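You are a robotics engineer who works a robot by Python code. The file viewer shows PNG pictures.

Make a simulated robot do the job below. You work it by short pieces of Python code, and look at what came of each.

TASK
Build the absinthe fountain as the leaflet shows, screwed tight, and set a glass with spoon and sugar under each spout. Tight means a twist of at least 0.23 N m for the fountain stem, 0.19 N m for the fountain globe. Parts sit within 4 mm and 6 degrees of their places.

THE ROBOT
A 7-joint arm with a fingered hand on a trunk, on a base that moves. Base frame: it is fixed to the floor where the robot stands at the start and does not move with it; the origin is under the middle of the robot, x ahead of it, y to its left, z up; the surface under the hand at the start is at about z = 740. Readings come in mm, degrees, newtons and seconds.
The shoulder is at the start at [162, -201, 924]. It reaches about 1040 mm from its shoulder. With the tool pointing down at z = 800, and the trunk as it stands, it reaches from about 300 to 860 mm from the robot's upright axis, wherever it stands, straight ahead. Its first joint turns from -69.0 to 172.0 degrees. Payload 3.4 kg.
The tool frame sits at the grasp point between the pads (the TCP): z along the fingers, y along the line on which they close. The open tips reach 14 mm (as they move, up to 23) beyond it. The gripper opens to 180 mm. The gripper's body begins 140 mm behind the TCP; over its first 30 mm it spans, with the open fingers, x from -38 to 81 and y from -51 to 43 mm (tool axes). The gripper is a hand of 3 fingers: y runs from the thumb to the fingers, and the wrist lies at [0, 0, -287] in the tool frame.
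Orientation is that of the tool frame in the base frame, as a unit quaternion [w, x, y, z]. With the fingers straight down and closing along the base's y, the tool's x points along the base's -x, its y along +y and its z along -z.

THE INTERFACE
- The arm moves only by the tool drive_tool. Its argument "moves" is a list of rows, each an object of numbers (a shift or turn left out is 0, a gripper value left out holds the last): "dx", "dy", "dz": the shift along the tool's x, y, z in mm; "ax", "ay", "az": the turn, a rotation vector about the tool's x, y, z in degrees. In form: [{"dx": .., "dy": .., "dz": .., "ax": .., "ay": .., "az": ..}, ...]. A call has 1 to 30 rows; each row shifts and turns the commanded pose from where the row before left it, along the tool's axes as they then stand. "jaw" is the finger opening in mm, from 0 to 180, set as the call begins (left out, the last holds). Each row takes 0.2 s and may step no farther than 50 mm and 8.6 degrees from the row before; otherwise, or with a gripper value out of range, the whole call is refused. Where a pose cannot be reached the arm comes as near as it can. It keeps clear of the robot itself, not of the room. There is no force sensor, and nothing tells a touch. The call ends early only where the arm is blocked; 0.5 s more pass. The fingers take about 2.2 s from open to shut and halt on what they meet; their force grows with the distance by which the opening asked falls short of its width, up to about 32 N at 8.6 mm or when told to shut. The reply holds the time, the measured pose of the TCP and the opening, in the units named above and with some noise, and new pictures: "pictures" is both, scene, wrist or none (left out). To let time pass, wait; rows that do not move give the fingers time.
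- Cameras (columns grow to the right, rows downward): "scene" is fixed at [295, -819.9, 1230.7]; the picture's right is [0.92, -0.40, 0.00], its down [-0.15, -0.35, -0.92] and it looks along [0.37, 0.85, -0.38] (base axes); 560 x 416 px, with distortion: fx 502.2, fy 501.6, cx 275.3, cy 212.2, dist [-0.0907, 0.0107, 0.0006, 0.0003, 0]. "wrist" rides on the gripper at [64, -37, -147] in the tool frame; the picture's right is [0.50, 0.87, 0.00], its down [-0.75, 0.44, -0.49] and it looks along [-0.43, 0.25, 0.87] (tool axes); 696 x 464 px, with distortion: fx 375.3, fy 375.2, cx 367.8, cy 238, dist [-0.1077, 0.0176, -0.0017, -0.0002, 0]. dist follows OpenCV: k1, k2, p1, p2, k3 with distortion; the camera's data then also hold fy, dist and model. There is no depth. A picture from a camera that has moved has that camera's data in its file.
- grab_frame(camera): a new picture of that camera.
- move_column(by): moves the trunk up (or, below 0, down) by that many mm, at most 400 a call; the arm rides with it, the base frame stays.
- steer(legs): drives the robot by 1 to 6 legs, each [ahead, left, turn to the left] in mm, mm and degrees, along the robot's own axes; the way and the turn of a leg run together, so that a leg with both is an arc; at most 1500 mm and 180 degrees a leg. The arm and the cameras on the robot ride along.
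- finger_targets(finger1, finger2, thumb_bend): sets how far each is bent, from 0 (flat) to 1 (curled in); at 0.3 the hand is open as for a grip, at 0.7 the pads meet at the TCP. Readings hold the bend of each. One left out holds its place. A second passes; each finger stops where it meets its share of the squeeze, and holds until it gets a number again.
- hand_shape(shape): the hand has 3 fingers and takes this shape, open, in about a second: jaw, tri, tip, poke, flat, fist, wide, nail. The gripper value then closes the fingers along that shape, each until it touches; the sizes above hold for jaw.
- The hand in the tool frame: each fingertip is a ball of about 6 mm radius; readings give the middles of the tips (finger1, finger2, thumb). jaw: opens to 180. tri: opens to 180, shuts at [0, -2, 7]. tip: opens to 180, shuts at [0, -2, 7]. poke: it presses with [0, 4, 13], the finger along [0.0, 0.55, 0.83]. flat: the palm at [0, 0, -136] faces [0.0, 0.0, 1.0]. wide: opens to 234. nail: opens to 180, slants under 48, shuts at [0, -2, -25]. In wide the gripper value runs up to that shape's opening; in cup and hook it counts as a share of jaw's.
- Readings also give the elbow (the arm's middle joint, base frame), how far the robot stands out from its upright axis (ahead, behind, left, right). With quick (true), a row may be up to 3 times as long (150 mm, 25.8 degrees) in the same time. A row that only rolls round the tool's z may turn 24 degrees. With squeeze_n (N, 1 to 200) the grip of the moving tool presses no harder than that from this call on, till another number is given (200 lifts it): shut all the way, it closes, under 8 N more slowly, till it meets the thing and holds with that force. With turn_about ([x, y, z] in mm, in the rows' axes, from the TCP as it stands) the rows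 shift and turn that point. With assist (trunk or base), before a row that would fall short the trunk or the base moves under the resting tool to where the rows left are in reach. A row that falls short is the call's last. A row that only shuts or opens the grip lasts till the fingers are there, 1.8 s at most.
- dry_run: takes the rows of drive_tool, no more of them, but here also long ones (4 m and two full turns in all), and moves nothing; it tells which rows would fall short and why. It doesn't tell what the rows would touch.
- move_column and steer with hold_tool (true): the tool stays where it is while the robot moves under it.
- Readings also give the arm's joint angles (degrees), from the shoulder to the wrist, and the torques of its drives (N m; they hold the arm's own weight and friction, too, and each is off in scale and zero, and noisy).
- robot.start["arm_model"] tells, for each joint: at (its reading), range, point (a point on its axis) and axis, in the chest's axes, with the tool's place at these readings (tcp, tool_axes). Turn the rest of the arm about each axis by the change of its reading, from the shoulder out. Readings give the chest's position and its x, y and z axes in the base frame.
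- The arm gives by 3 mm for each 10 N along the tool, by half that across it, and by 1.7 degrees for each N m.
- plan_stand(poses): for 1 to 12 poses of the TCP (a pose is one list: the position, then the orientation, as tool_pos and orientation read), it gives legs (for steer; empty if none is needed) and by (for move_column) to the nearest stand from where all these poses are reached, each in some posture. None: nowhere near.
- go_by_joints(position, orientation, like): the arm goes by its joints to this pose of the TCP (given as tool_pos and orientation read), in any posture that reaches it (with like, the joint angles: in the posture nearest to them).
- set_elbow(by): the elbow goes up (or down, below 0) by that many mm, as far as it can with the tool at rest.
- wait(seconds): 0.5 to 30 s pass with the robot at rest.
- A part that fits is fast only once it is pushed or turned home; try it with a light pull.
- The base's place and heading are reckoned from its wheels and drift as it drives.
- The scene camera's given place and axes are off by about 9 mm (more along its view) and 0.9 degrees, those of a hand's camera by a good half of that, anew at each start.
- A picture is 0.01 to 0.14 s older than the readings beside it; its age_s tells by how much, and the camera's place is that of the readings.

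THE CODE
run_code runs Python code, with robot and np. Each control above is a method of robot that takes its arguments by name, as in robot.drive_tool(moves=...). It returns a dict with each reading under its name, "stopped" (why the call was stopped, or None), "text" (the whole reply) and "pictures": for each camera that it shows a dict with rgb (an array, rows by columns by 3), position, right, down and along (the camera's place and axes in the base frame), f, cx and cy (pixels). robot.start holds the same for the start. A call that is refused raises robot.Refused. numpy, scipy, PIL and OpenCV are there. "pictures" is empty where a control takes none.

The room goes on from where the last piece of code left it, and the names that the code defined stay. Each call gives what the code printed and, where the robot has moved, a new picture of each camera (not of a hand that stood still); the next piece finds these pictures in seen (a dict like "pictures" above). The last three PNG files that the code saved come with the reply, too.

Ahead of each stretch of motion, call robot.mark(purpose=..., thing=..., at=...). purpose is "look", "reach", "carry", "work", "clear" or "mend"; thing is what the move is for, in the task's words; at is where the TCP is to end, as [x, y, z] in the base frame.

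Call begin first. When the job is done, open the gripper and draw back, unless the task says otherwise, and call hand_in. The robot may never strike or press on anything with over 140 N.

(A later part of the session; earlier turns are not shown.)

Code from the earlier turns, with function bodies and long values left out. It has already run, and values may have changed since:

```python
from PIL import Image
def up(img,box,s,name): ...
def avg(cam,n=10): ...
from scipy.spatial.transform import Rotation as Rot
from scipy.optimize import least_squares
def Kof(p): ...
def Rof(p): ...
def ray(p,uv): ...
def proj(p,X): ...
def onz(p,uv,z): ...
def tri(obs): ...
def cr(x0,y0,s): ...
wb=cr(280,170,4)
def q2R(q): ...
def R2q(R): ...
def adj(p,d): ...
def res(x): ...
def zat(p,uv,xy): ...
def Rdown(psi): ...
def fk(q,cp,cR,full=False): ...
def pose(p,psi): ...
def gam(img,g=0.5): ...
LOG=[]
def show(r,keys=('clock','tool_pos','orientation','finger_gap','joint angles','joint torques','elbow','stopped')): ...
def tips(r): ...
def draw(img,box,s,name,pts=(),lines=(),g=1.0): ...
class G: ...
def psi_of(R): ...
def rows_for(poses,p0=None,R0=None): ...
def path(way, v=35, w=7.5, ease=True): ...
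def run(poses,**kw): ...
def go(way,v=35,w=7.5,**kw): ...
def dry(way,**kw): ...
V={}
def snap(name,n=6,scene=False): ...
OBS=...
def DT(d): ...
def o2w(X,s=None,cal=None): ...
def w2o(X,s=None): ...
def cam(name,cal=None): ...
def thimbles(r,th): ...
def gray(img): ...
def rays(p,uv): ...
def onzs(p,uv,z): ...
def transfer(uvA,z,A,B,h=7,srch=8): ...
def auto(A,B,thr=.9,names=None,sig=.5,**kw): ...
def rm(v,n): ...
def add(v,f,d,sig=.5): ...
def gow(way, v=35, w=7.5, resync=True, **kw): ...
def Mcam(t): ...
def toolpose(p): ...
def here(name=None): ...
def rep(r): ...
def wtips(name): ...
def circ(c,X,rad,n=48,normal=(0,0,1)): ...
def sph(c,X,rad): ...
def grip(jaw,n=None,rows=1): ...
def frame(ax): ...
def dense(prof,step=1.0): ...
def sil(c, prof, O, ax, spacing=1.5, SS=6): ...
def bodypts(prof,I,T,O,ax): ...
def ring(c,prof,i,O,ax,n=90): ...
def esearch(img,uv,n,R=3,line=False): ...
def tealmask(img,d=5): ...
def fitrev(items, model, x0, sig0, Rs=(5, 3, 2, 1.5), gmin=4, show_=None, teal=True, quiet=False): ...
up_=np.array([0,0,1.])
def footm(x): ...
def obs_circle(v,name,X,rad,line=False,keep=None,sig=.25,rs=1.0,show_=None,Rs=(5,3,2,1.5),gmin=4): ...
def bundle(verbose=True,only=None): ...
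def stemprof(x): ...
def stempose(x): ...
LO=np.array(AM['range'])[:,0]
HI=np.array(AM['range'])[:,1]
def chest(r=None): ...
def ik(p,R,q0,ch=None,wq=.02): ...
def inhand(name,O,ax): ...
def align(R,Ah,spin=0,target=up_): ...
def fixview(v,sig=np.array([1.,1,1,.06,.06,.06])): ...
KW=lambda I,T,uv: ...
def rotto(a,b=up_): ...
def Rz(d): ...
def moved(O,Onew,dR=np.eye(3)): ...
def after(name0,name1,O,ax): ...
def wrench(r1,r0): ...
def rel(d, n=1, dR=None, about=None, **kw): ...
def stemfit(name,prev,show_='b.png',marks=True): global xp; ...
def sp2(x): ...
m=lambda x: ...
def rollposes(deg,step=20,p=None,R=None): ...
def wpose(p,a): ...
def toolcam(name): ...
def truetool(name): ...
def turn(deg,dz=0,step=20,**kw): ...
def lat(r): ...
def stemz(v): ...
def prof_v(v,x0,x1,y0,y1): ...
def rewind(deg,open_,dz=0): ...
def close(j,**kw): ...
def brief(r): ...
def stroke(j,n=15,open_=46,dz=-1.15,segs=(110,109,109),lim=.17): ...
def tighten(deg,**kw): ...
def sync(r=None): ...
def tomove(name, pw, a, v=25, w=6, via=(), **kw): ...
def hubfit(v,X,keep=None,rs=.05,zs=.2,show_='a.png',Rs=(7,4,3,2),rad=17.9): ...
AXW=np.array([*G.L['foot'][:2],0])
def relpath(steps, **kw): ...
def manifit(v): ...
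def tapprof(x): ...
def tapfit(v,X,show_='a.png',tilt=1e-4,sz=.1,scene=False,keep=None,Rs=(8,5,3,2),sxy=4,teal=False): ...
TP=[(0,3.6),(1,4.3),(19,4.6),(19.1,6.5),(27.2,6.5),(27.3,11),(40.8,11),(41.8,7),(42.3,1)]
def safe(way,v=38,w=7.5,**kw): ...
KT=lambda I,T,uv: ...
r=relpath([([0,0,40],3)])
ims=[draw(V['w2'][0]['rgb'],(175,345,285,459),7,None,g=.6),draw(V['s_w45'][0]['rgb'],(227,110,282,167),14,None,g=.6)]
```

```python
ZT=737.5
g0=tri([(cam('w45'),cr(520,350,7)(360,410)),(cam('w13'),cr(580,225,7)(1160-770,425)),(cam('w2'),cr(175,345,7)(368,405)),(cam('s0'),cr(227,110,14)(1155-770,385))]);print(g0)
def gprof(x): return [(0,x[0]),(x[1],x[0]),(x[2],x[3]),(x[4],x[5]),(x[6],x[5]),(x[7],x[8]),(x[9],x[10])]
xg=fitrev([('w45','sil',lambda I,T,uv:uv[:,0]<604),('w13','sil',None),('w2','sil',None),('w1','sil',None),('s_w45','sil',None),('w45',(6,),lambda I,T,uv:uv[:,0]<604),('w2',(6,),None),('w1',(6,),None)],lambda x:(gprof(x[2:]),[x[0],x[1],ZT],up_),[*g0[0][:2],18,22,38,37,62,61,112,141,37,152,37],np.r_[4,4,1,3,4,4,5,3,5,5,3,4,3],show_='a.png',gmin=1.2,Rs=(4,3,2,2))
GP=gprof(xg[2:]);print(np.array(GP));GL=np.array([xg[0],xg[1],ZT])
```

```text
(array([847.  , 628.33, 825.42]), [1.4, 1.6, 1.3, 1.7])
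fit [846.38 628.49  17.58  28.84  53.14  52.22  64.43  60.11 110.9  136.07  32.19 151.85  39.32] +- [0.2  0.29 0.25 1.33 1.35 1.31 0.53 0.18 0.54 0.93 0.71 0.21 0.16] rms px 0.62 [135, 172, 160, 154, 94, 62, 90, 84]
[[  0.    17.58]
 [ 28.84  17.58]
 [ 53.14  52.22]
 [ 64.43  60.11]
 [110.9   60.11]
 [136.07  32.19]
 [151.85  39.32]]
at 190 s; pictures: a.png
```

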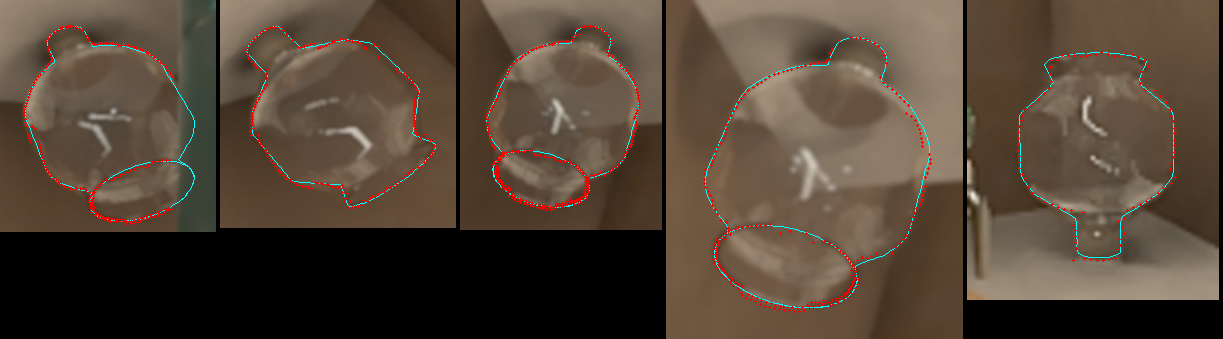

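```python
print('leg',onz(cam('w0'),wb(0,0) if 0 else cr(150,0,3)(932,388),0),onz(cam('w0'),cr(150,0,3)(910,420),0),onz(cam('s0'),cr(0,0,3)(365,1150),0),onz(cam('s0'),cr(0,0,3)(405,1140),0))
print('wall',[onz(cam('s0'),cr(0,0,3)(*uv),0) for uv in[(0,1115),(330,1025),(450,990)]],onz(cam('w1'),(530,267),0),onz(cam('w1'),(630,254),0))
print('wheel',[onz(cam('w1'),uv,50) for uv in[(553,72),(590,74),(622,70),(660,70),(530,57),(690,50)]])
LEG=np.array([350,640.])
def clear(b,h):
    R=Rz(h)[:2,:2];l=R.T@(LEG-b);d=np.maximum(np.abs(l)-[255,255],0);cl=np.linalg.norm(d)-30
    cs=b+np.array([[255,255],[255,-255],[-255,255],[-255,-255]])@R.T
    cw=((838+.115*(cs[:,0]+80))-cs[:,1]).min();return cl,cw
out=[]
for h in range(25,95,5):
  for bx in range(-60,200,10):
    for by in range(300,560,10):
      for zs in(1290,1350):
        b=np.array([bx,by],float);S=np.r_[b+Rz(h)[:2,:2]@[24,-201],zs]
        dg=np.linalg.norm(S-[846,628,1128]);ds=np.linalg.norm(S-[518,105,1388]);dl=np.linalg.norm(S-[422,579,1087]);cl,cw=clear(b,h)
        if dg<715 and ds>380 and dl>380: out.append((round(min(cl,cw)),h,bx,by,zs,round(dg),round(ds),round(dl),round(cl),round(cw)))
for h in range(25,95,5):
    o_=sorted([o for o in out if o[1]==h])[::-1];print(o_[:2])
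```

```text
leg [340.17 646.27   0.  ] [380.26 645.94   0.  ] [337.28 641.77   0.  ] [383.71 641.37   0.  ]
wall [array([-74.06, 867.57,   0.  ]), array([327.46, 899.03,   0.  ]), array([487.99, 915.35,   0.  ])] [ -4.74 946.35   0.  ] [-420.01  922.63    0.  ]
wheel [array([ 22.86, 212.3 ,  50.  ]), array([-94.89, 223.05,  50.  ]), array([-196.81,  215.02,   50.  ]), array([-323.77,  218.71,   50.  ]), array([ 97.44, 166.46,  50.  ]), array([-411.35,  162.63,   50.  ])]
[(-29, 25, 110, 550, 1350, 713, 408, 390, -29, -15), (-30, 25, 130, 540, 1350, 699, 387, 385, -30, -3)]
[(7, 30, 100, 490, 1290, 712, 384, 380, 7, 31), (-13, 30, 100, 530, 1350, 712, 398, 392, -13, -9)]
[(0, 35, 90, 510, 1350, 712, 390, 395, 3, 0), (-6, 35, 100, 510, 1350, 704, 382, 391, -6, 1)]
[(11, 40, 80, 490, 1350, 713, 383, 398, 18, 11), (2, 40, 90, 500, 1350, 700, 382, 388, 4, 2)]
[(43, 45, 60, 450, 1290, 715, 384, 383, 54, 43), (15, 45, 70, 480, 1350, 710, 384, 396, 26, 15)]
[(50, 50, 50, 440, 1290, 713, 386, 380, 61, 50), (21, 50, 60, 470, 1350, 708, 386, 393, 32, 21)]
[(41, 55, 50, 450, 1350, 711, 384, 396, 43, 41), (31, 55, 50, 460, 1350, 707, 391, 391, 35, 31)]
[(52, 60, 40, 430, 1350, 715, 383, 400, 52, 63), (43, 60, 40, 440, 1350, 711, 390, 394, 43, 53)]
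[(77, 65, 30, 390, 1290, 711, 382, 380, 77, 108), (45, 65, 40, 420, 1350, 707, 383, 393, 45, 79)]
[(50, 70, 30, 400, 1350, 712, 385, 397, 50, 106), (41, 70, 30, 410, 1350, 709, 391, 392, 41, 96)]
[(49, 75, 30, 380, 1350, 711, 380, 397, 49, 138), (39, 75, 30, 390, 1350, 707, 387, 392, 39, 128)]
[(42, 80, 20, 370, 1350, 715, 392, 397, 42, 160), (38, 80, 30, 370, 1350, 706, 384, 392, 38, 161)]
[(73, 85, 20, 320, 1290, 711, 382, 381, 73, 227), (43, 85, 30, 350, 1350, 707, 382, 393, 43, 198)]
[(83, 90, 20, 300, 1290, 714, 382, 383, 83, 265), (65, 90, 0, 390, 1350, 715, 444, 381, 65, 173)]
at 190 s; pictures: none, as the robot has not moved
```

```python
LEG=np.array([360,664.])
def clear(b,h):
    R=Rz(h)[:2,:2];l=R.T@(LEG-b);d=np.maximum(np.abs(l)-[255,255],0);cl=np.linalg.norm(d)-30
    cs=b+np.array([[255,255],[255,-255],[-255,255],[-255,-255]])@R.T
    return cl,((868+.085*(cs[:,0]+74))-cs[:,1]).min()
def chest_at(b,h,z):
    pit=np.interp(z,[893,933,1185,1260,1450],[33,29,4.8,1,0]);x=7+302*np.sin(np.radians(pit))
    return np.r_[np.array(b)+Rz(h)[:2,:2]@[x,0],z],Rz(h)@Rot.from_euler('y',pit,degrees=True).as_matrix()
def bestik(p,psi,ch,q0=(100,80,-70,120,105,-95,0)):
    cp,cR=ch;mid=(LO+HI)/2
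    def res(q):
        P,RR=fk(q,cp,cR);m=np.minimum(q-LO,HI-q)[:6];return np.r_[P-p,(RR[:,2]-[0,0,-1])*300,np.exp(-m/10)*3,(q-q0)*.002]
    o=least_squares(res,np.array(q0,float),bounds=(LO,HI),max_nfev=80);q=o.x
    return q.round(0),round(float(np.linalg.norm(o.fun[:6])),1),round(float(np.minimum(q-LO,HI-q)[:6].min())),fk(q,cp,cR,True)[2][3][0].round(0)
for b,h,z in [((90,500),30,1300),((80,500),35,1330),((65,480),42,1330),((43,463),50,1330),((-24,330),25.5,1340)]:
    ch=chest_at(b,h,z);print(b,h,z,np.round(clear(np.array(b,float),h)))
    for p in [(518,105,1095),(518,105,1130),(518,105,1225),(846,628,842),(422,579,800)]: print('   ',p,*bestik(np.array(p,float),0,ch,(100,80,-70,120,105,-95,0) if p[1]<200 else (80,30,-85,90,80,-85,0)))
```

```text
(90, 500) 30 1300 [31. 42.]
    (518, 105, 1095) [ 77. 131. -68. 137. 105. -92. -10.] 0.1 7 [ 180.  -40. 1365.]
    (518, 105, 1130) [ 74. 131. -60. 135. 110. -94.  -7.] 0.0 9 [ 180.  -37. 1382.]
    (518, 105, 1225) [  63.  133.  -40.  128.  123. -100.   -2.] 0.0 14 [ 181.  -20. 1436.]
    (846, 628, 842) [ 79.  28. -95.  57.  87. -75.   0.] 0.0 40 [ 590.  380. 1222.]
    (422, 579, 800) [ 45.  45. -86. 137.  47. -93.  -7.] 0.0 7 [ 519.  225. 1091.]
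(80, 500) 35 1330 [38. 31.]
    (518, 105, 1095) [ 86. 136. -78. 138.  99. -94. -13.] 0.1 6 [ 178.  -33. 1353.]
    (518, 105, 1130) [ 83. 135. -71. 136. 104. -96. -10.] 0.1 8 [ 179.  -32. 1370.]
    (518, 105, 1225) [  72.  136.  -51.  130.  117. -101.   -4.] 0.0 11 [ 183.  -21. 1429.]
    (846, 628, 842) [ 74.  33. -92.  57.  84. -74.   0.] 0.0 41 [ 589.  385. 1233.]
    (422, 579, 800) [ 34.  49. -79. 135.  42. -91.  -4.] 0.0 9 [ 501.  221. 1102.]
(65, 480) 42 1330 [57. 41.]
    (518, 105, 1095) [  94.  142.  -80.  138.   97. -100.  -21.] 0.1 5 [ 184.  -37. 1318.]
    (518, 105, 1130) [  91.  141.  -73.  137.  103. -102.  -17.] 0.1 6 [ 188.  -37. 1337.]
    (518, 105, 1225) [  79.  141.  -53.  130.  116. -105.   -9.] 0.1 6 [ 193.  -30. 1404.]
    (846, 628, 842) [ 74.  40. -92.  57.  86. -73.   0.] 0.0 42 [ 592.  384. 1238.]
    (422, 579, 800) [ 31.  53. -74. 135.  43. -90.  -5.] 0.0 9 [ 514.  225. 1113.]
(43, 463) 50 1330 [73. 53.]
    (518, 105, 1095) [ 110.  147.  -81.  137.   93. -115. -118.] 1.6 0 [ 208.  -20. 1232.]
    (518, 105, 1130) [  98.  147.  -74.  136.  100. -109.  -50.] 0.3 0 [ 198.  -31. 1296.]
    (518, 105, 1225) [  85.  146.  -56.  129.  114. -110.  -24.] 0.1 1 [ 203.  -30. 1377.]
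    (846, 628, 842) [ 72.  48. -89.  56.  87. -72.   0.] 0.0 43 [ 587.  390. 1239.]
    (422, 579, 800) [ 28.  60. -70. 135.  45. -85.  -5.] 0.0 9 [ 529.  232. 1142.]
(-24, 330) 25.5 1340 [205. 213.]
    (518, 105, 1095) [ 91.  90. -84. 129.  95. -96.  -2.] 0.0 15 [ 280. -174. 1343.]
    (518, 105, 1130) [ 124.   89. -110.  128.   99. -100.   -2.] 0.0 15 [ 284. -172. 1350.]
    (518, 105, 1225) [ 151.   83. -125.  123.  110. -108.   -6.] 0.0 7 [ 294. -161. 1392.]
    (846, 628, 842) [  76.   -1. -101.   20.   90.  -59.  127.] 121.7 18 [ 403.  355. 1239.]
    (422, 579, 800) [  69.   18. -102.   96.   67.  -74.   -0.] 0.0 41 [ 438.  228. 1196.]
at 190 s; pictures: none, as the robot has not moved
```

```python
robot.mark(purpose='reach',thing='fountain globe',at=[846,628,842])
r=safe([((560,280,1052),0),((700,450,1000),-36)],v=40,jaw=160)
if r:
    r=robot.steer(legs=[[154,93,0]]);LOG.append(r);print(r['text']);sync(r)
    G.stand=3;G.cal['drift'][3]=G.cal['drift'][2].copy()
    snap('w46',scene=True);c=cam('w46')
    draw(c['rgb'],(0,0,696,464),2,'a.png',pts=proj(c,list(G.L.values())),lines=[sil(c,GP,GL,up_)[2]],g=.7);
```

```text
t 192.4 world [ 701.87  451.78 1003.22] err [1.88 1.77 3.22] psi -35.7 roterr [-0.32  0.17  0.27] gap 162.2 
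  q [101.1, 31.7, -83.1, 75.1, 92.7, -101.2, -55.9] tau [26.09, -1.09, 8.38, 0.09, -0.92, 0.06, -0.11] elbow [483.3, 159.7, 1221.7] 
  tips [[75.4, 42.9, 7.9], [-74.3, 43.4, 7.9], [0.3, -86.8, 8.0]] 
clock: 194.5
tool_pos: [803.9, 597.8, 1003.4]
orientation: [-0.002, -0.3, 0.954, 0.003]
finger_gap: 162.2
shape: jaw
bend: [0.34, 0.35, 0.34]
fingertips: [[75.4, 42.9, 7.9], [-74.3, 43.4, 7.9], [0.3, -86.8, 8.0]]
joint angles: [101.1, 31.7, -83.0, 75.2, 92.7, -101.2, -55.8]
joint torques: [27.38, -1.26, 8.3, 0.28, -0.85, -0.09, -0.01]
elbow: [583.6, 308.3, 1224.6]
trunk travel left (down, up): [-289.0, 253.0]
robot x, y, heading: [73.3, 484.9, 25.1]
stands out: [789.0, 278.0, 264.0, 458.0]
chest position: [100.3, 492.2, 1182.9]
chest axes: [[0.9014, 0.4244, -0.0861], [-0.4257, 0.9049, 0.0039], [0.0795, 0.0332, 0.9963]]
Traceback (most recent call last):
  File "code84", line 8, in <module>
    draw(c['rgb'],(0,0,696,464),2,'a.png',pts=proj(c,list(G.L.values())),lines=[sil(c,GP,GL,up_)[2]],g=.7);
    ~~~~^^^^^^^^^^^^^^^^^^^^^^^^^^^^^^^^^^^^^^^^^^^^^^^^^^^^^^^^^^^^^^^^^^^^^^^^^^^^^^^^^^^^^^^^^^^^^^^^^^
  File "code8", line 8, in draw
    for uv in pts: cv2.drawMarker(im,f(uv),(255,0,255),cv2.MARKER_CROSS,9,1)
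                   ~~~~~~~~~~~~~~^^^^^^^^^^^^^^^^^^^^^^^^^^^^^^^^^^^^^^^^^^^
cv2.error: OpenCV(4.12.0) :-1: error: (-5:Bad argument) in function 'drawMarker'
> Overload resolution failed:
>  - Can't parse 'position'. Sequence item with index 1 has a wrong type
>  - Can't parse 'position'. Sequence item with index 1 has a wrong type
at 194 s; pictures: scene, wrist
```

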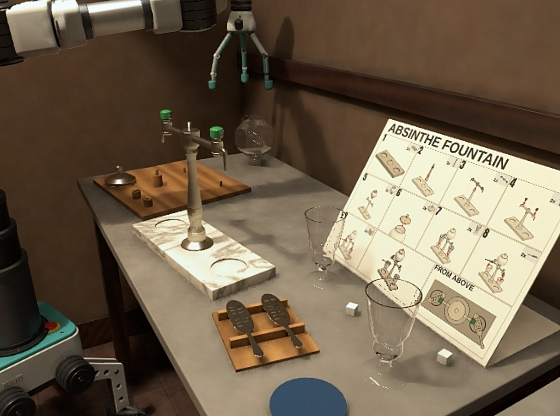

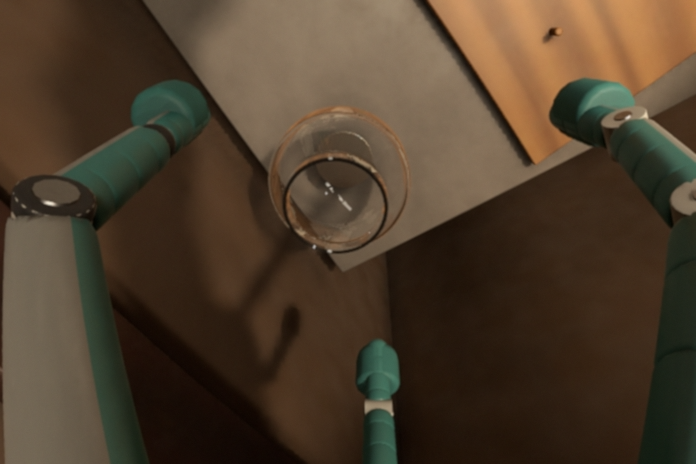

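```python
_draw=draw
def draw(img,box,s,name,pts=(),lines=(),g=1.0):
    pts=[q for q in pts if np.all(np.abs(q)<3000)];return _draw(img,box,s,name,pts,lines,g)
c=cam('w46')
print(proj(c,[G.L['pin2'],G.L['tray_fl']]),onz(c,(557,32),G.L['pin2'][2])-G.L['pin2'],onz(c,(536,164.5),G.L['tray_fl'][2])-G.L['tray_fl'])
x0=onz(c,(336,203),ZT+151.8)
xg3=fitrev([('w46','sil',None),('w46',(6,),None)],lambda x:(gprof(np.r_[xg[2:7],x[3],xg[8:11],x[4],x[5]]),x[:3],up_),[x0[0],x0[1],ZT,60.1,151.8,39.3],np.array([4,4,.5,1,2,1]),show_='a.png',gmin=2)
print(truetool('w46'))
```

```text
[[559.6   27.55]
 [536.58 164.26]] [3.27 2.83 0.  ] [0.68 0.01 0.  ]
fit [849.1  629.69 737.53  59.52 149.76  38.04] +- [0.14 0.18 0.5  0.12 0.31 0.12] rms px 0.79 [252, 90]
(array([ 801.46,  599.8 , 1002.07]), array([[-0.81, -0.58, -0.  ],
       [-0.58,  0.81,  0.  ],
       [ 0.  ,  0.  , -1.  ]]))
at 194 s; pictures: a.png
```

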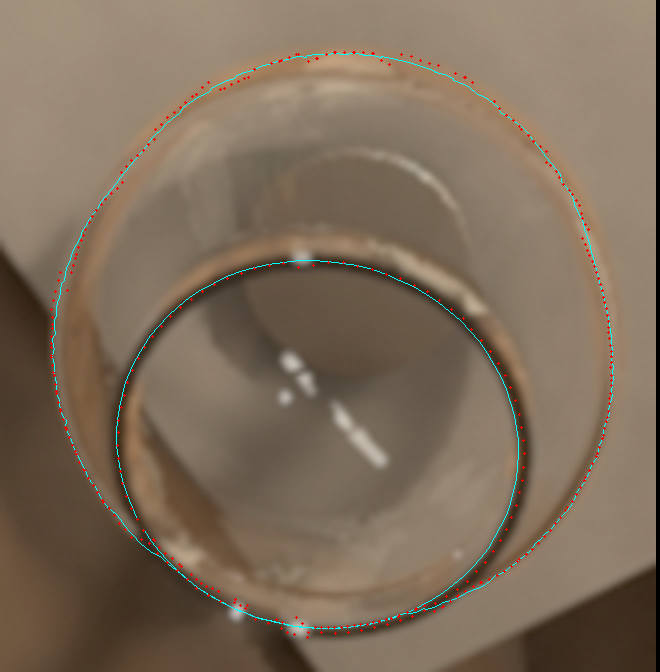

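```python
G.cal['drift'][3]=G.cal['drift'][3]+[-2.7,-1.2,0]
r=safe([((840,624,945),-36),((846.4,628.5,900),-36),((846.4,628.5,840),-36)],v=28)
snap('w47',scene=True);c=cam('w47');pt,Rt=truetool('w47')
def globefit(v,X,tilt=1e-4,sz=.5,show_='a.png',Rs=(8,5,3,2),extra=(),sxy=4,keep=None,ax0=(0,0)):
    x=fitrev([(v,'sil',keep),(v,(6,),keep)]+list(extra),lambda x:(GP,x[:3]-100*np.array([x[3],x[4],0]),np.array([x[3],x[4],1])),[*X,*ax0],np.array([sxy,sxy,sz,tilt,tilt]),show_=show_,gmin=2,Rs=Rs)
    p,R=truetool(v);print('tool',p,'belly - tool',x[:3]+[0,0,100]-p,'tilt',np.degrees(x[3:]),'bottom',x[:3]-100*np.r_[x[3:],0]);return x
GP=gprof(np.r_[xg[2:7],59.8,xg[8:11],150.5,38.3])
x=globefit('w47',GL,sz=2)
```

```text
t 197.0 world [843.13 628.31 840.54] err [-3.27 -0.17  0.54] psi -35.9 roterr [-0.1  -0.16  0.06] gap 162.2 
  q [88.8, 22.3, -86.5, 57.1, 84.4, -87.9, -65.6] tau [29.5, -0.24, 7.28, 1.25, -0.79, -0.13, 0.0] elbow [578.1, 369.0, 1147.2] 
  tips [[75.4, 42.9, 7.9], [-74.3, 43.4, 7.9], [0.3, -86.8, 8.0]] 
fit [844.98 628.17 737.23  -0.     0.  ] +- [0.03 0.04 0.05 0.   0.  ] rms px 1.15 [509, 80]
tool [843.13 628.31 840.54] belly - tool [ 1.85 -0.14 -3.31] tilt [-0.  0.] bottom [844.98 628.16 737.23]
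at 197 s; pictures: scene, wrist, a.png
```

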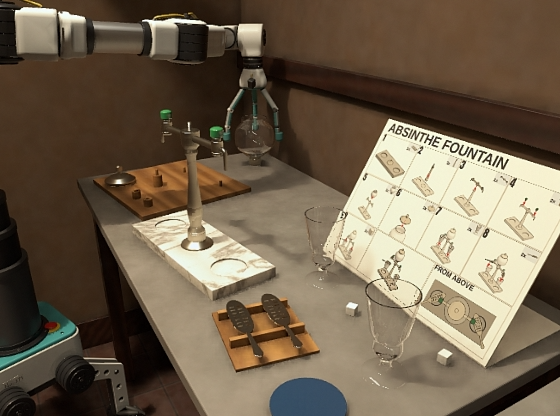

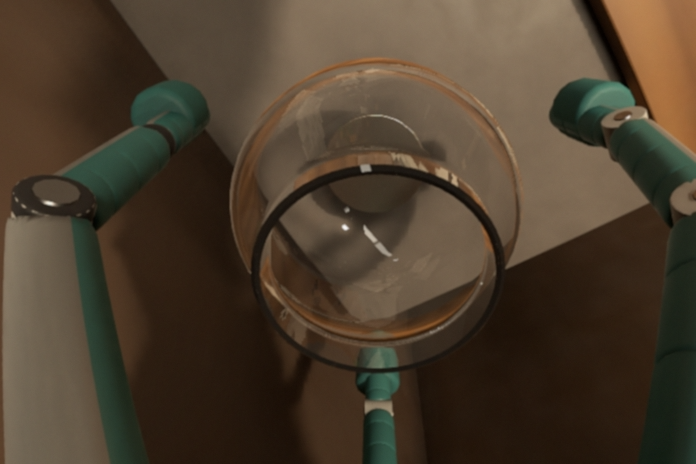

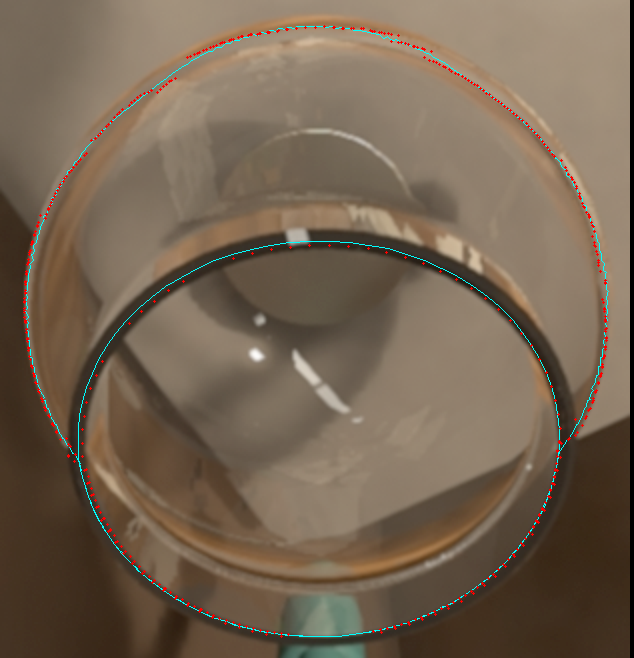

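```python
r=relpath([([1.5,-.7,0],1)],jaw=138)
r=close(100,squeeze_n=12);brief(r)
snap('w48')
robot.mark(purpose='carry',thing='fountain globe',at=[518,105,1110])
r=relpath([([0,0,12],2),([-12,-6,25],2)]);brief(r)
snap('w49',scene=True)
Image.fromarray(np.hstack([draw(V[n][0]['rgb'],(170,40,600,420),2,None,g=.7) for n in ['w48','w49']])).save('a.png')
```

```text
t 197.8 world [845.48 628.56 841.09] err [-2.42  0.78  1.09] psi -35.9 roterr [-0.11 -0.2   0.12] gap 143.4 
  q [88.8, 22.3, -86.4, 56.8, 84.4, -87.9, -65.9] tau [28.68, 0.2, 7.12, 1.06, -0.78, -0.07, -0.05] elbow [580.7, 370.3, 1148.3] 
  tips [[65.7, 37.8, 7.9], [-64.6, 37.2, 8.9], [0.7, -77.1, 8.2]] 
  dF [-0.25  0.58  1.11 -0.19  0.01 -0.05]
t 198.8 q7 -66.0 tau7 0.0 gap 117.0 rad [65.1 63.7 63. ] lat [-0.6 -0.6 -0.6] tipz [7.9 7.5 7.8] pos [850.1, 626.3, 840.1] 
t 200.2 world [833.65 621.8  875.62] err [-2.25  0.02 -1.38] psi -35.9 roterr [-0.03 -0.18  0.08] gap 117.0 
  q [91.3, 25.6, -86.0, 63.5, 85.8, -90.7, -62.4] tau [32.03, -0.71, 9.46, 0.93, -1.0, -0.16, -0.09] elbow [584.0, 350.2, 1165.7] 
  tips [[56.7, 32.0, 7.9], [-54.9, 32.4, 7.5], [-0.5, -65.3, 7.5]] 
  dF [-6.76 -5.11 -4.99  1.2  -2.38 -0.08]
t 200.2 q7 -62.4 tau7 -0.09 gap 117.0 rad [65.1 63.7 65.3] lat [-0.6 -0.6 -0.5] tipz [7.9 7.5 7.5] pos [839.6, 620.1, 876.2]
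at 200 s; pictures: scene, wrist, a.png
```

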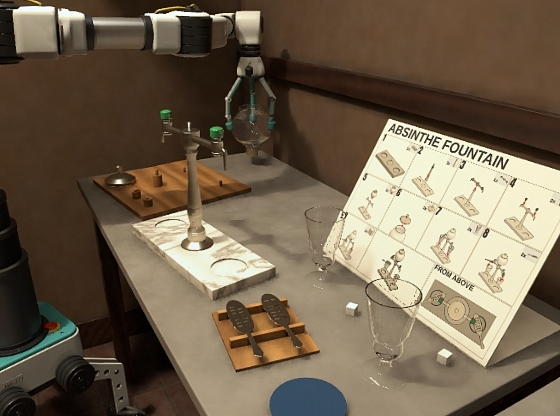

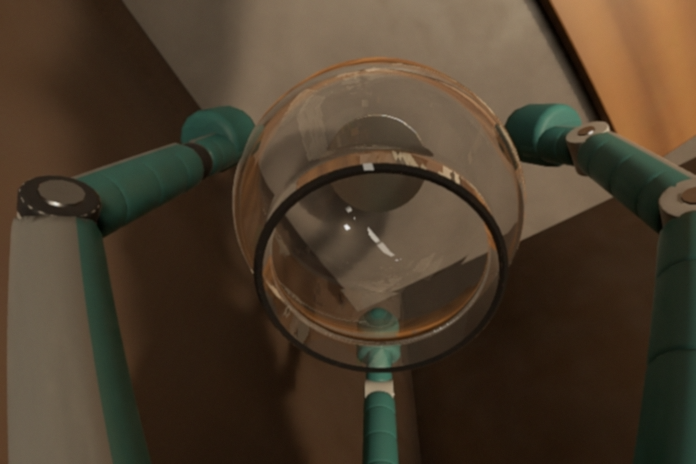

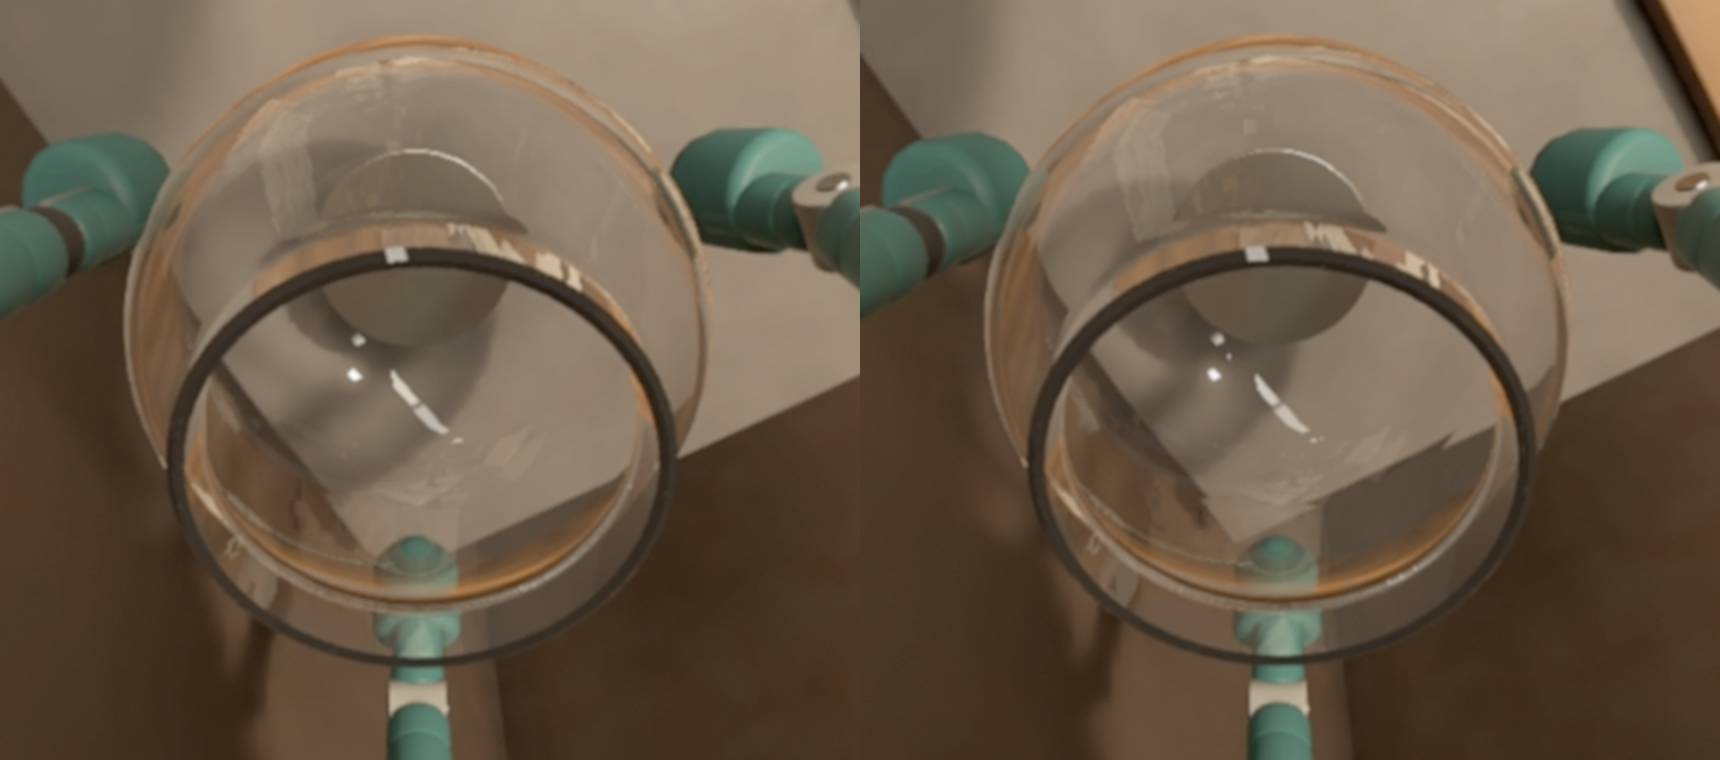

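```python
r=robot.steer(legs=[[-148,-95,0]]);LOG.append(r);G.r=r;print(r['robot x, y, heading']);brief(r)
G.stand=4;G.cal['drift'][4]=G.cal['drift'][3].copy()
r=robot.move_column(by=220);LOG.append(r);G.r=r;print(r['text']);brief(r);sync(r)
snap('w50',scene=True);c=cam('w50')
draw(c['rgb'],(0,0,696,464),2,'a.png',pts=proj(c,list(G.L.values())),g=.7);
```

```text
[-20.2, 330.7, 25.4]
t 202.2 q7 -62.5 tau7 -0.14 gap 117.0 rad [64.9 63.7 64. ] lat [ 0.9 -0.6  0.1] tipz [7.5 7.5 7.6] pos [748.0, 468.2, 877.3] 
clock: 205.4
tool_pos: [749.3, 468.7, 1095.8]
orientation: [0.002, -0.304, 0.953, 0.001]
finger_gap: 117.3
shape: jaw
bend: [0.44, 0.45, 0.44]
fingertips: [[55.8, 33.2, 7.5], [-53.6, 31.9, 8.0], [0.1, -64.0, 7.6]]
joint angles: [76.2, 15.5, -58.1, 50.2, 60.8, -101.5, -72.6]
joint torques: [33.65, -0.06, 6.21, 5.54, -1.22, -0.16, -0.04]
elbow: [454.1, 247.4, 1329.1]
trunk travel left (down, up): [-510.0, 32.0]
robot x, y, heading: [-20.3, 330.9, 25.4]
stands out: [824.0, 273.0, 271.0, 368.0]
chest position: [-11.2, 330.7, 1403.2]
chest axes: [[0.9061, 0.423, -0.0054], [-0.423, 0.9061, 0.0035], [0.0064, -0.0009, 1.0]]
t 205.4 q7 -72.6 tau7 -0.04 gap 117.3 rad [64.9 62.4 64. ] lat [ 0.9 -0.8  0.1] tipz [7.5 8.  7.6] pos [749.3, 468.7, 1095.8]
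at 205 s; pictures: scene, wrist, a.png
```

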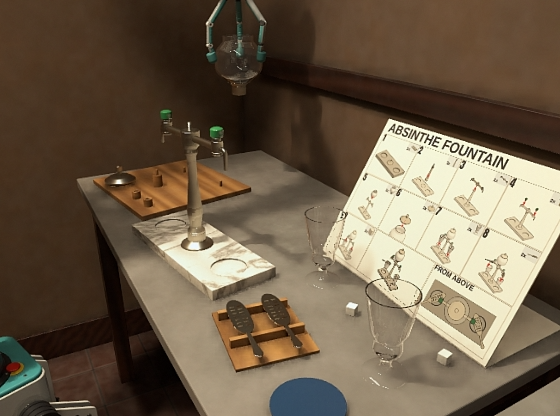

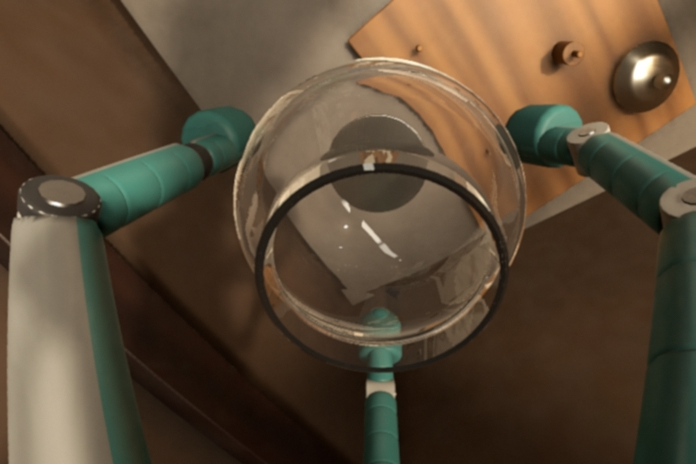

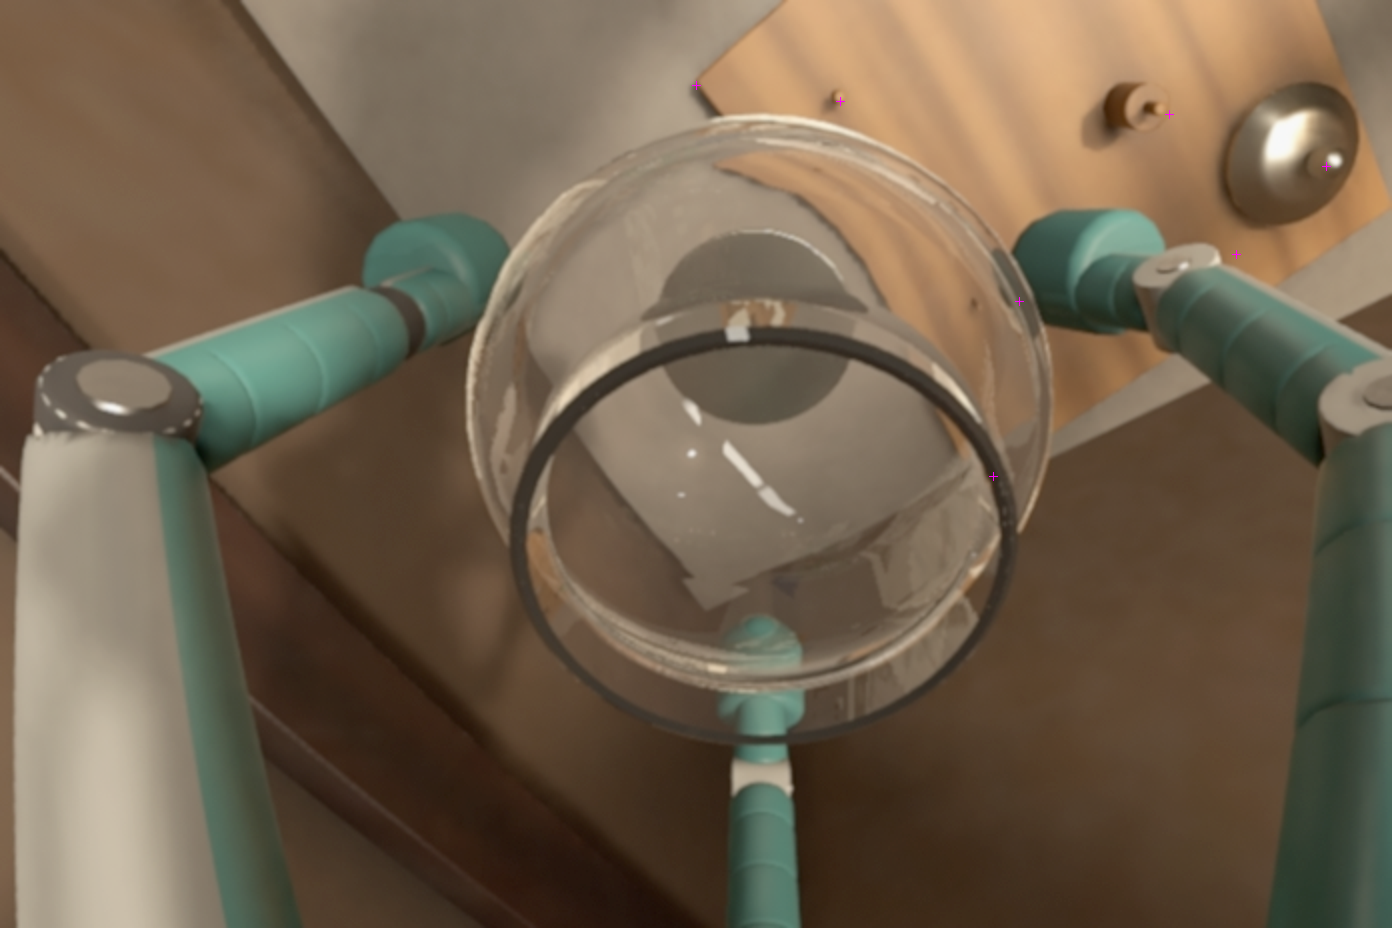

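```python
add('w50',cr(0,0,2),{'tray_fr':(697,80),'pin1':(839,96)},.6)
r=safe([((640,270,1142),-85),((540,128,1142),-130),(AXW+[0,0,1130],-138)],v=32)
if r:
    snap('w51',n=8,scene=True);c=cam('w51');brief(r)
    draw(c['rgb'],(0,0,696,464),2,'a.png',pts=proj(c,list(G.L.values())),g=.9);
    draw(V['s_w51'][0]['rgb'],(145,35,240,160),9,'b.png',g=.6);
```

```text
t 209.0 world [ 516.48  105.46 1129.76] err [-1.66  0.24 -0.24] psi -137.9 roterr [-0.12  0.02  0.06] gap 117.0 
  q [63.9, 88.8, -60.3, 130.6, 91.6, -93.3, -160.9] tau [11.64, 7.5, 11.06, 0.25, -0.99, -0.07, 0.01] elbow [279.5, -172.9, 1406.3] 
  tips [[55.8, 33.2, 7.5], [-53.6, 31.9, 8.0], [0.1, -64.0, 7.0]] 
t 209.0 q7 -160.9 tau7 0.01 gap 117.0 rad [64.9 62.4 64. ] lat [ 0.9 -0.8  0.1] tipz [7.5 8.  7. ] pos [518.2, 107.5, 1132.1]
at 209 s; pictures: scene, wrist, a.png, b.png
```

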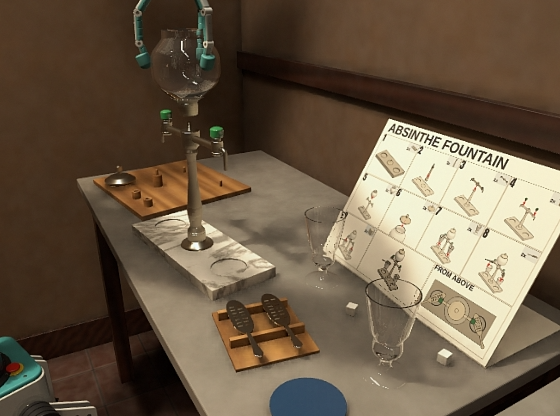

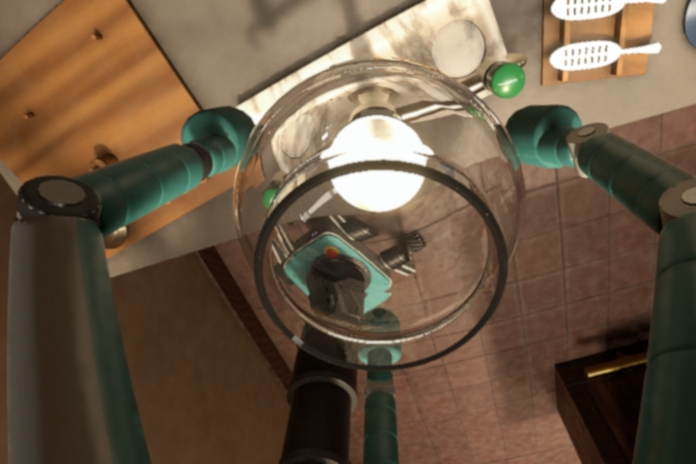

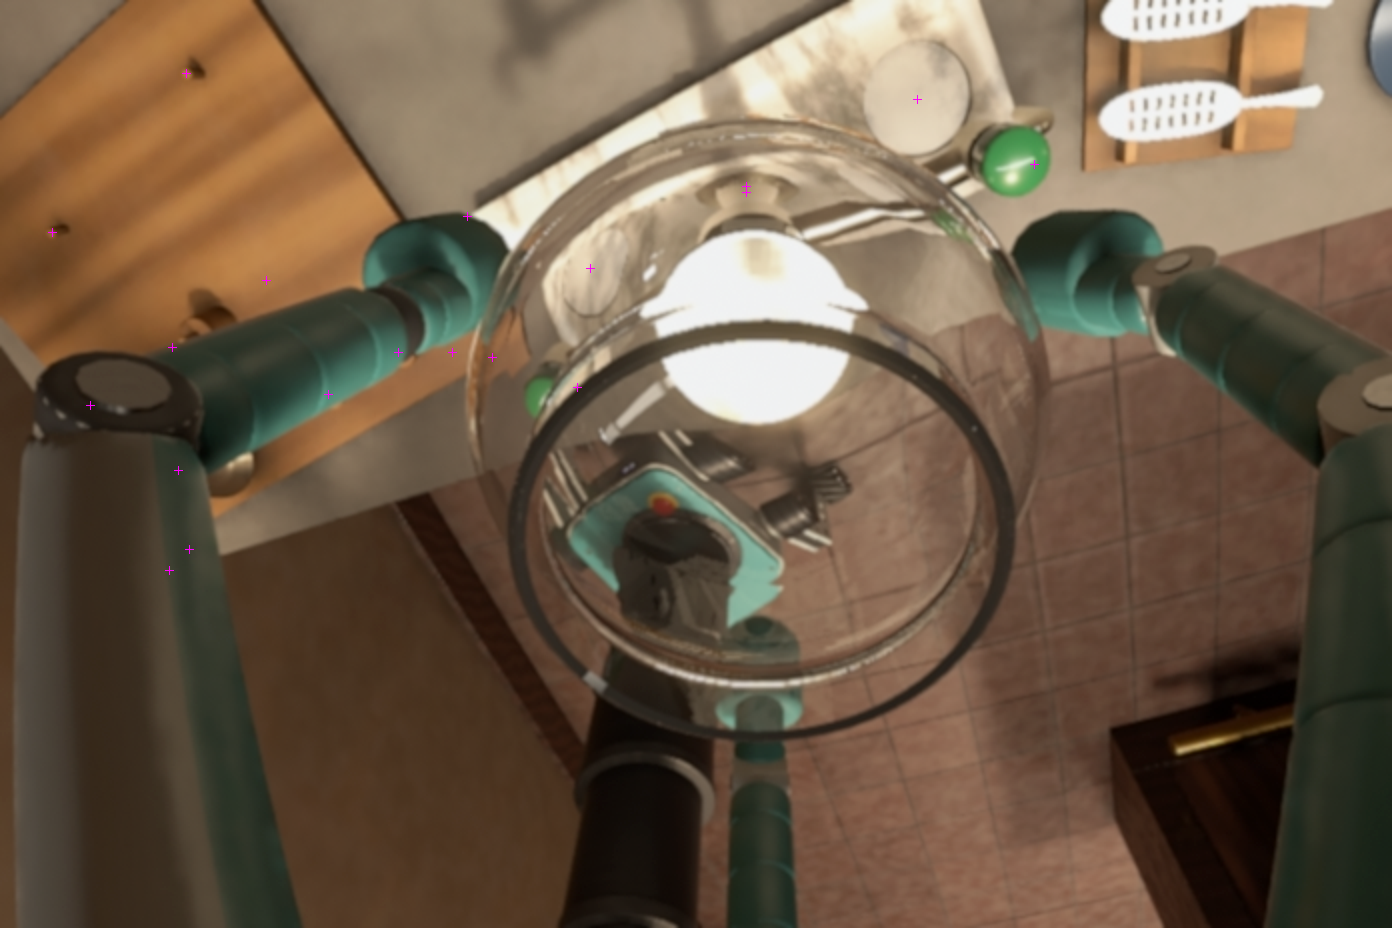

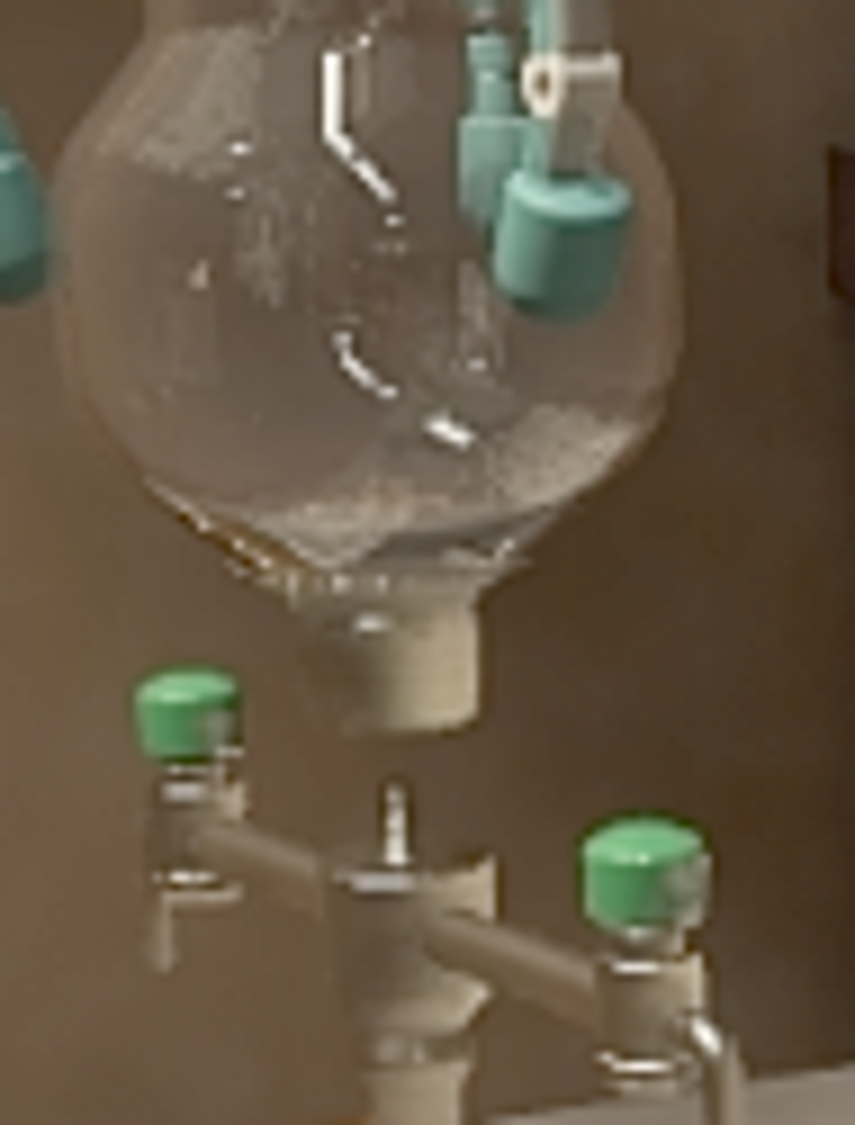

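```python
# right tap key, from the view straight over it
obs_circle('w39','foot',G.L['foot'],33.8,keep=lambda I,T,uv:(uv[:,1]<100)|(uv[:,0]<445),rs=.1)
obs_circle('w39','recL',G.L['recL'],34.1,line=True,rs=.1,sig=.5,gmin=2);obs_circle('w39','recR',G.L['recR'],34.1,line=True,rs=.1,sig=.5,gmin=2);fixview('w39')
KTOP=lambda I,T,uv:I>4.6
xk=fitrev([('w39','sil',KTOP),('w45','sil',KTOP),('w43','sil',KTOP),('s_w51','sil',KTOP)],lambda x:(TP,x[:3],up_),[543,14,978.5],np.array([2,2,2]),teal=False,Rs=(4,3,2))
xk2=fitrev([('w51','sil',KTOP)],lambda x:(TP,x[:3],up_),xk,np.array([4,4,.01]),teal=False,Rs=(6,4,3,2));print('tap shift',xk2-xk)
G.L['knobR']=xk+[0,0,41];rm('w51','knobR');OBS.append(('w51','knobR',tuple(proj(cam('w51'),xk2+[0,0,41])[0]),.4))
obs_circle('w51','recR',G.L['recR'],34.1,line=True,rs=.1,sig=.5,gmin=2)
add('w51',cr(0,0,2),{'pin1':(190,69),'pin2':(55,230)},1.2)
fixview('w51',np.array([3,3,1.5,.08,.08,.2]))
RP=lambda x:[(x[0],x[1]),(150.5,x[2]),(150.5,x[3])]
pt,Rt=truetool('w48')
KD=lambda I,T,uv:uv[:,1]>182
xr=fitrev([('w48',0,KD),('w48',1,None),('w48',2,None)],lambda x:(RP(x[3:]),x[:3],up_),[pt[0],pt[1],ZT,35,27,37.6,40.3],np.array([3,3,1.5,8,4,1,1]),show_='a.png',teal=False,Rs=(5,3,2),gmin=2)
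print('standing: bottom - tool',xr[:3]-pt)
```

```text
w39 foot [517.22 106.92  33.82]
w39 recL [487.02 223.94  33.79]
w39 recR [547.37  -9.95  34.14]
w39 view fix [-1.31  0.05  1.15 -0.01 -0.03 -0.01] res [-0.2 -0.3 -0.9  0.4  0.6  0.3]
fit [543.95  12.82 978.42] +- [0.07 0.06 0.1 ] rms px 0.79 [81, 74, 76, 23]
fit [542.68  12.34 978.42] +- [0.07 0.08 0.01] rms px 0.68 [66]
tap shift [-1.27 -0.48  0.  ]
w51 recR [548.07 -10.59  34.47]
w51 view fix [-0.55 -0.64 -0.93 -0.05  0.01 -0.17] res [-0.2 -0.6  2.   1.  -0.5  1.2 -0.5  0.3]
fit [846.31 629.26 738.11  35.11  28.67  37.73  40.55] +- [0.34 0.86 1.24 2.   0.64 0.49 0.52] rms px 0.41 [35, 90, 89]
standing: bottom - tool [   0.63    0.55 -102.83]
at 209 s; pictures: a.png
```

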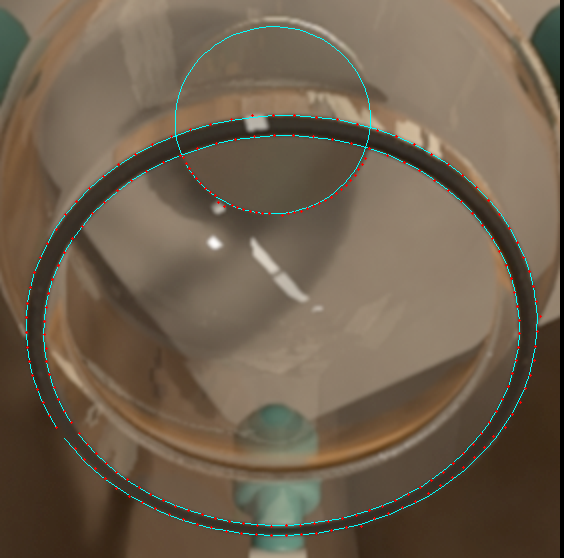

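```python
RPF=RP(xr[3:])
def globefit(v,X,tilt=.03,sz=1,show_='a.png',Rs=(8,5,3,2),sxy=4,ax0=(0,0)):
    x=fitrev([(v,0,KD),(v,1,None),(v,2,None)],lambda x:(RPF,x[:3]-100*np.array([x[3],x[4],0]),np.array([x[3],x[4],1])),[*X,*ax0],np.array([sxy,sxy,sz,tilt,tilt]),show_=show_,gmin=2,Rs=Rs,teal=False)
    p,R=truetool(v);print('tool',p,'belly - tool',x[:3]+[0,0,100]-p,'tilt',np.degrees(x[3:]),'bottom',x[:3]-100*np.r_[x[3:],0]);return x
pt,Rt=truetool('w51');x=globefit('w51',pt+[0,0,-102.8],ax0=(.01,0))
cs=cam('s_w51')
def cyl(v,X,rad,h,keep,show_=None): return fitrev([(v,'sil',keep)],lambda x:([(0,rad),(h,rad)],x[:3],up_),X,np.array([3,.05,3]),Rs=(2,1.5,1.5),gmin=1.5,show_=show_,teal=False)
a=cyl('s_w51',[518,105,1026],17.6,22,lambda I,T,uv:uv[:,1]>104,'b.png')
b=cyl('s_w51',[518.2,105,971.5],17.9,26,lambda I,T,uv:((uv[:,0]>196)&(uv[:,1]<137)&(uv[:,1]>131))|((uv[:,0]<185)&(uv[:,1]>136)&(uv[:,1]<144)),'c.png')
```

```text
fit [ 517.09  105.93 1026.3     0.      0.01] +- [0.05 0.04 0.05 0.   0.  ] rms px 0.33 [36, 90, 90]
tool [ 517.48  105.8  1130.3 ] belly - tool [-0.39  0.13 -4.  ] tilt [0.16 0.38] bottom [ 516.82  105.28 1026.3 ]
fit [ 518.36  105.   1028.01] +- [0.43 0.05 0.35] rms px 0.18 [25]
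fit [519.24 105.   972.14] +- [0.5  0.05 3.09] rms px 0.21 [9]
at 209 s; pictures: a.png, b.png, c.png
```

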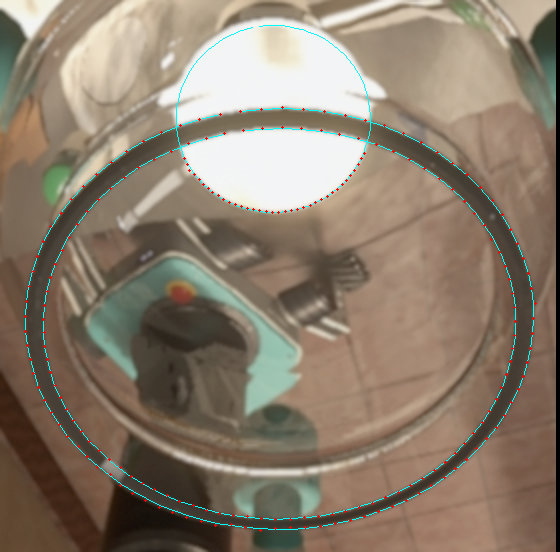

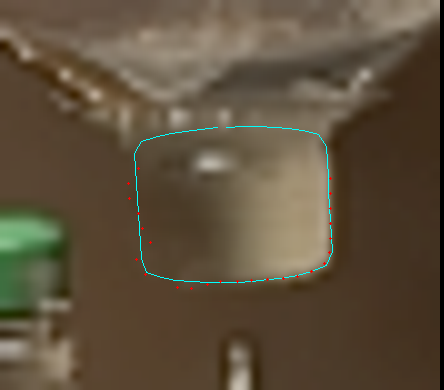

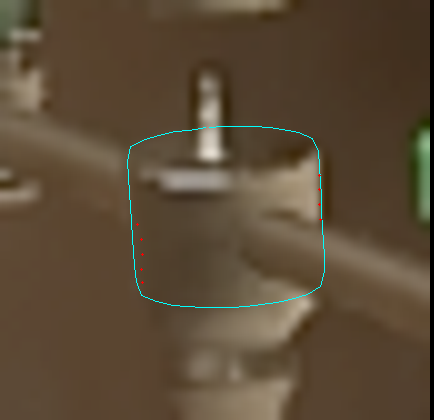

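```python
r=relpath([([1.1,-.2,-8],2),([0,0,-4],1),([0,0,-7],3)])
snap('w52',scene=True);pt,Rt=truetool('w52');x=globefit('w52',pt+[0,0,-104],show_=None,sz=2)
a=cyl('s_w52',[518.5,105,1008],17.6,22,lambda I,T,uv:(uv[:,1]>113)&((uv[:,0]>196)|(uv[:,0]<182)))
draw(V['s_w52'][0]['rgb'],(150,85,235,160),9,'b.png',g=.6);
```

```text
t 210.8 world [ 517.2   105.24 1110.29] err [-2.04  0.21 -0.71] psi -137.9 roterr [-0.08 -0.12  0.09] gap 117.0 
  q [61.8, 88.9, -61.8, 130.3, 89.3, -90.4, -161.2] tau [10.91, 7.7, 10.14, 0.48, -1.2, 0.1, 0.0] elbow [280.0, -173.4, 1401.4] 
  tips [[55.8, 33.2, 7.5], [-53.6, 31.9, 8.0], [0.1, -64.0, 7.0]] 
  dF [ 1.25  0.68  3.36 -0.18  0.82 -0.01]
fit [ 516.88  105.35 1006.25    0.      0.01] +- [0.05 0.04 0.05 0.   0.  ] rms px 0.38 [35, 89, 89]
tool [ 517.2   105.24 1110.29] belly - tool [-0.32  0.12 -4.03] tilt [0.18 0.34] bottom [ 516.56  104.76 1006.25]
fit [ 520.09  105.   1007.99] +- [0.39 0.05 0.72] rms px 0.38 [18]
at 211 s; pictures: scene, wrist, b.png
```

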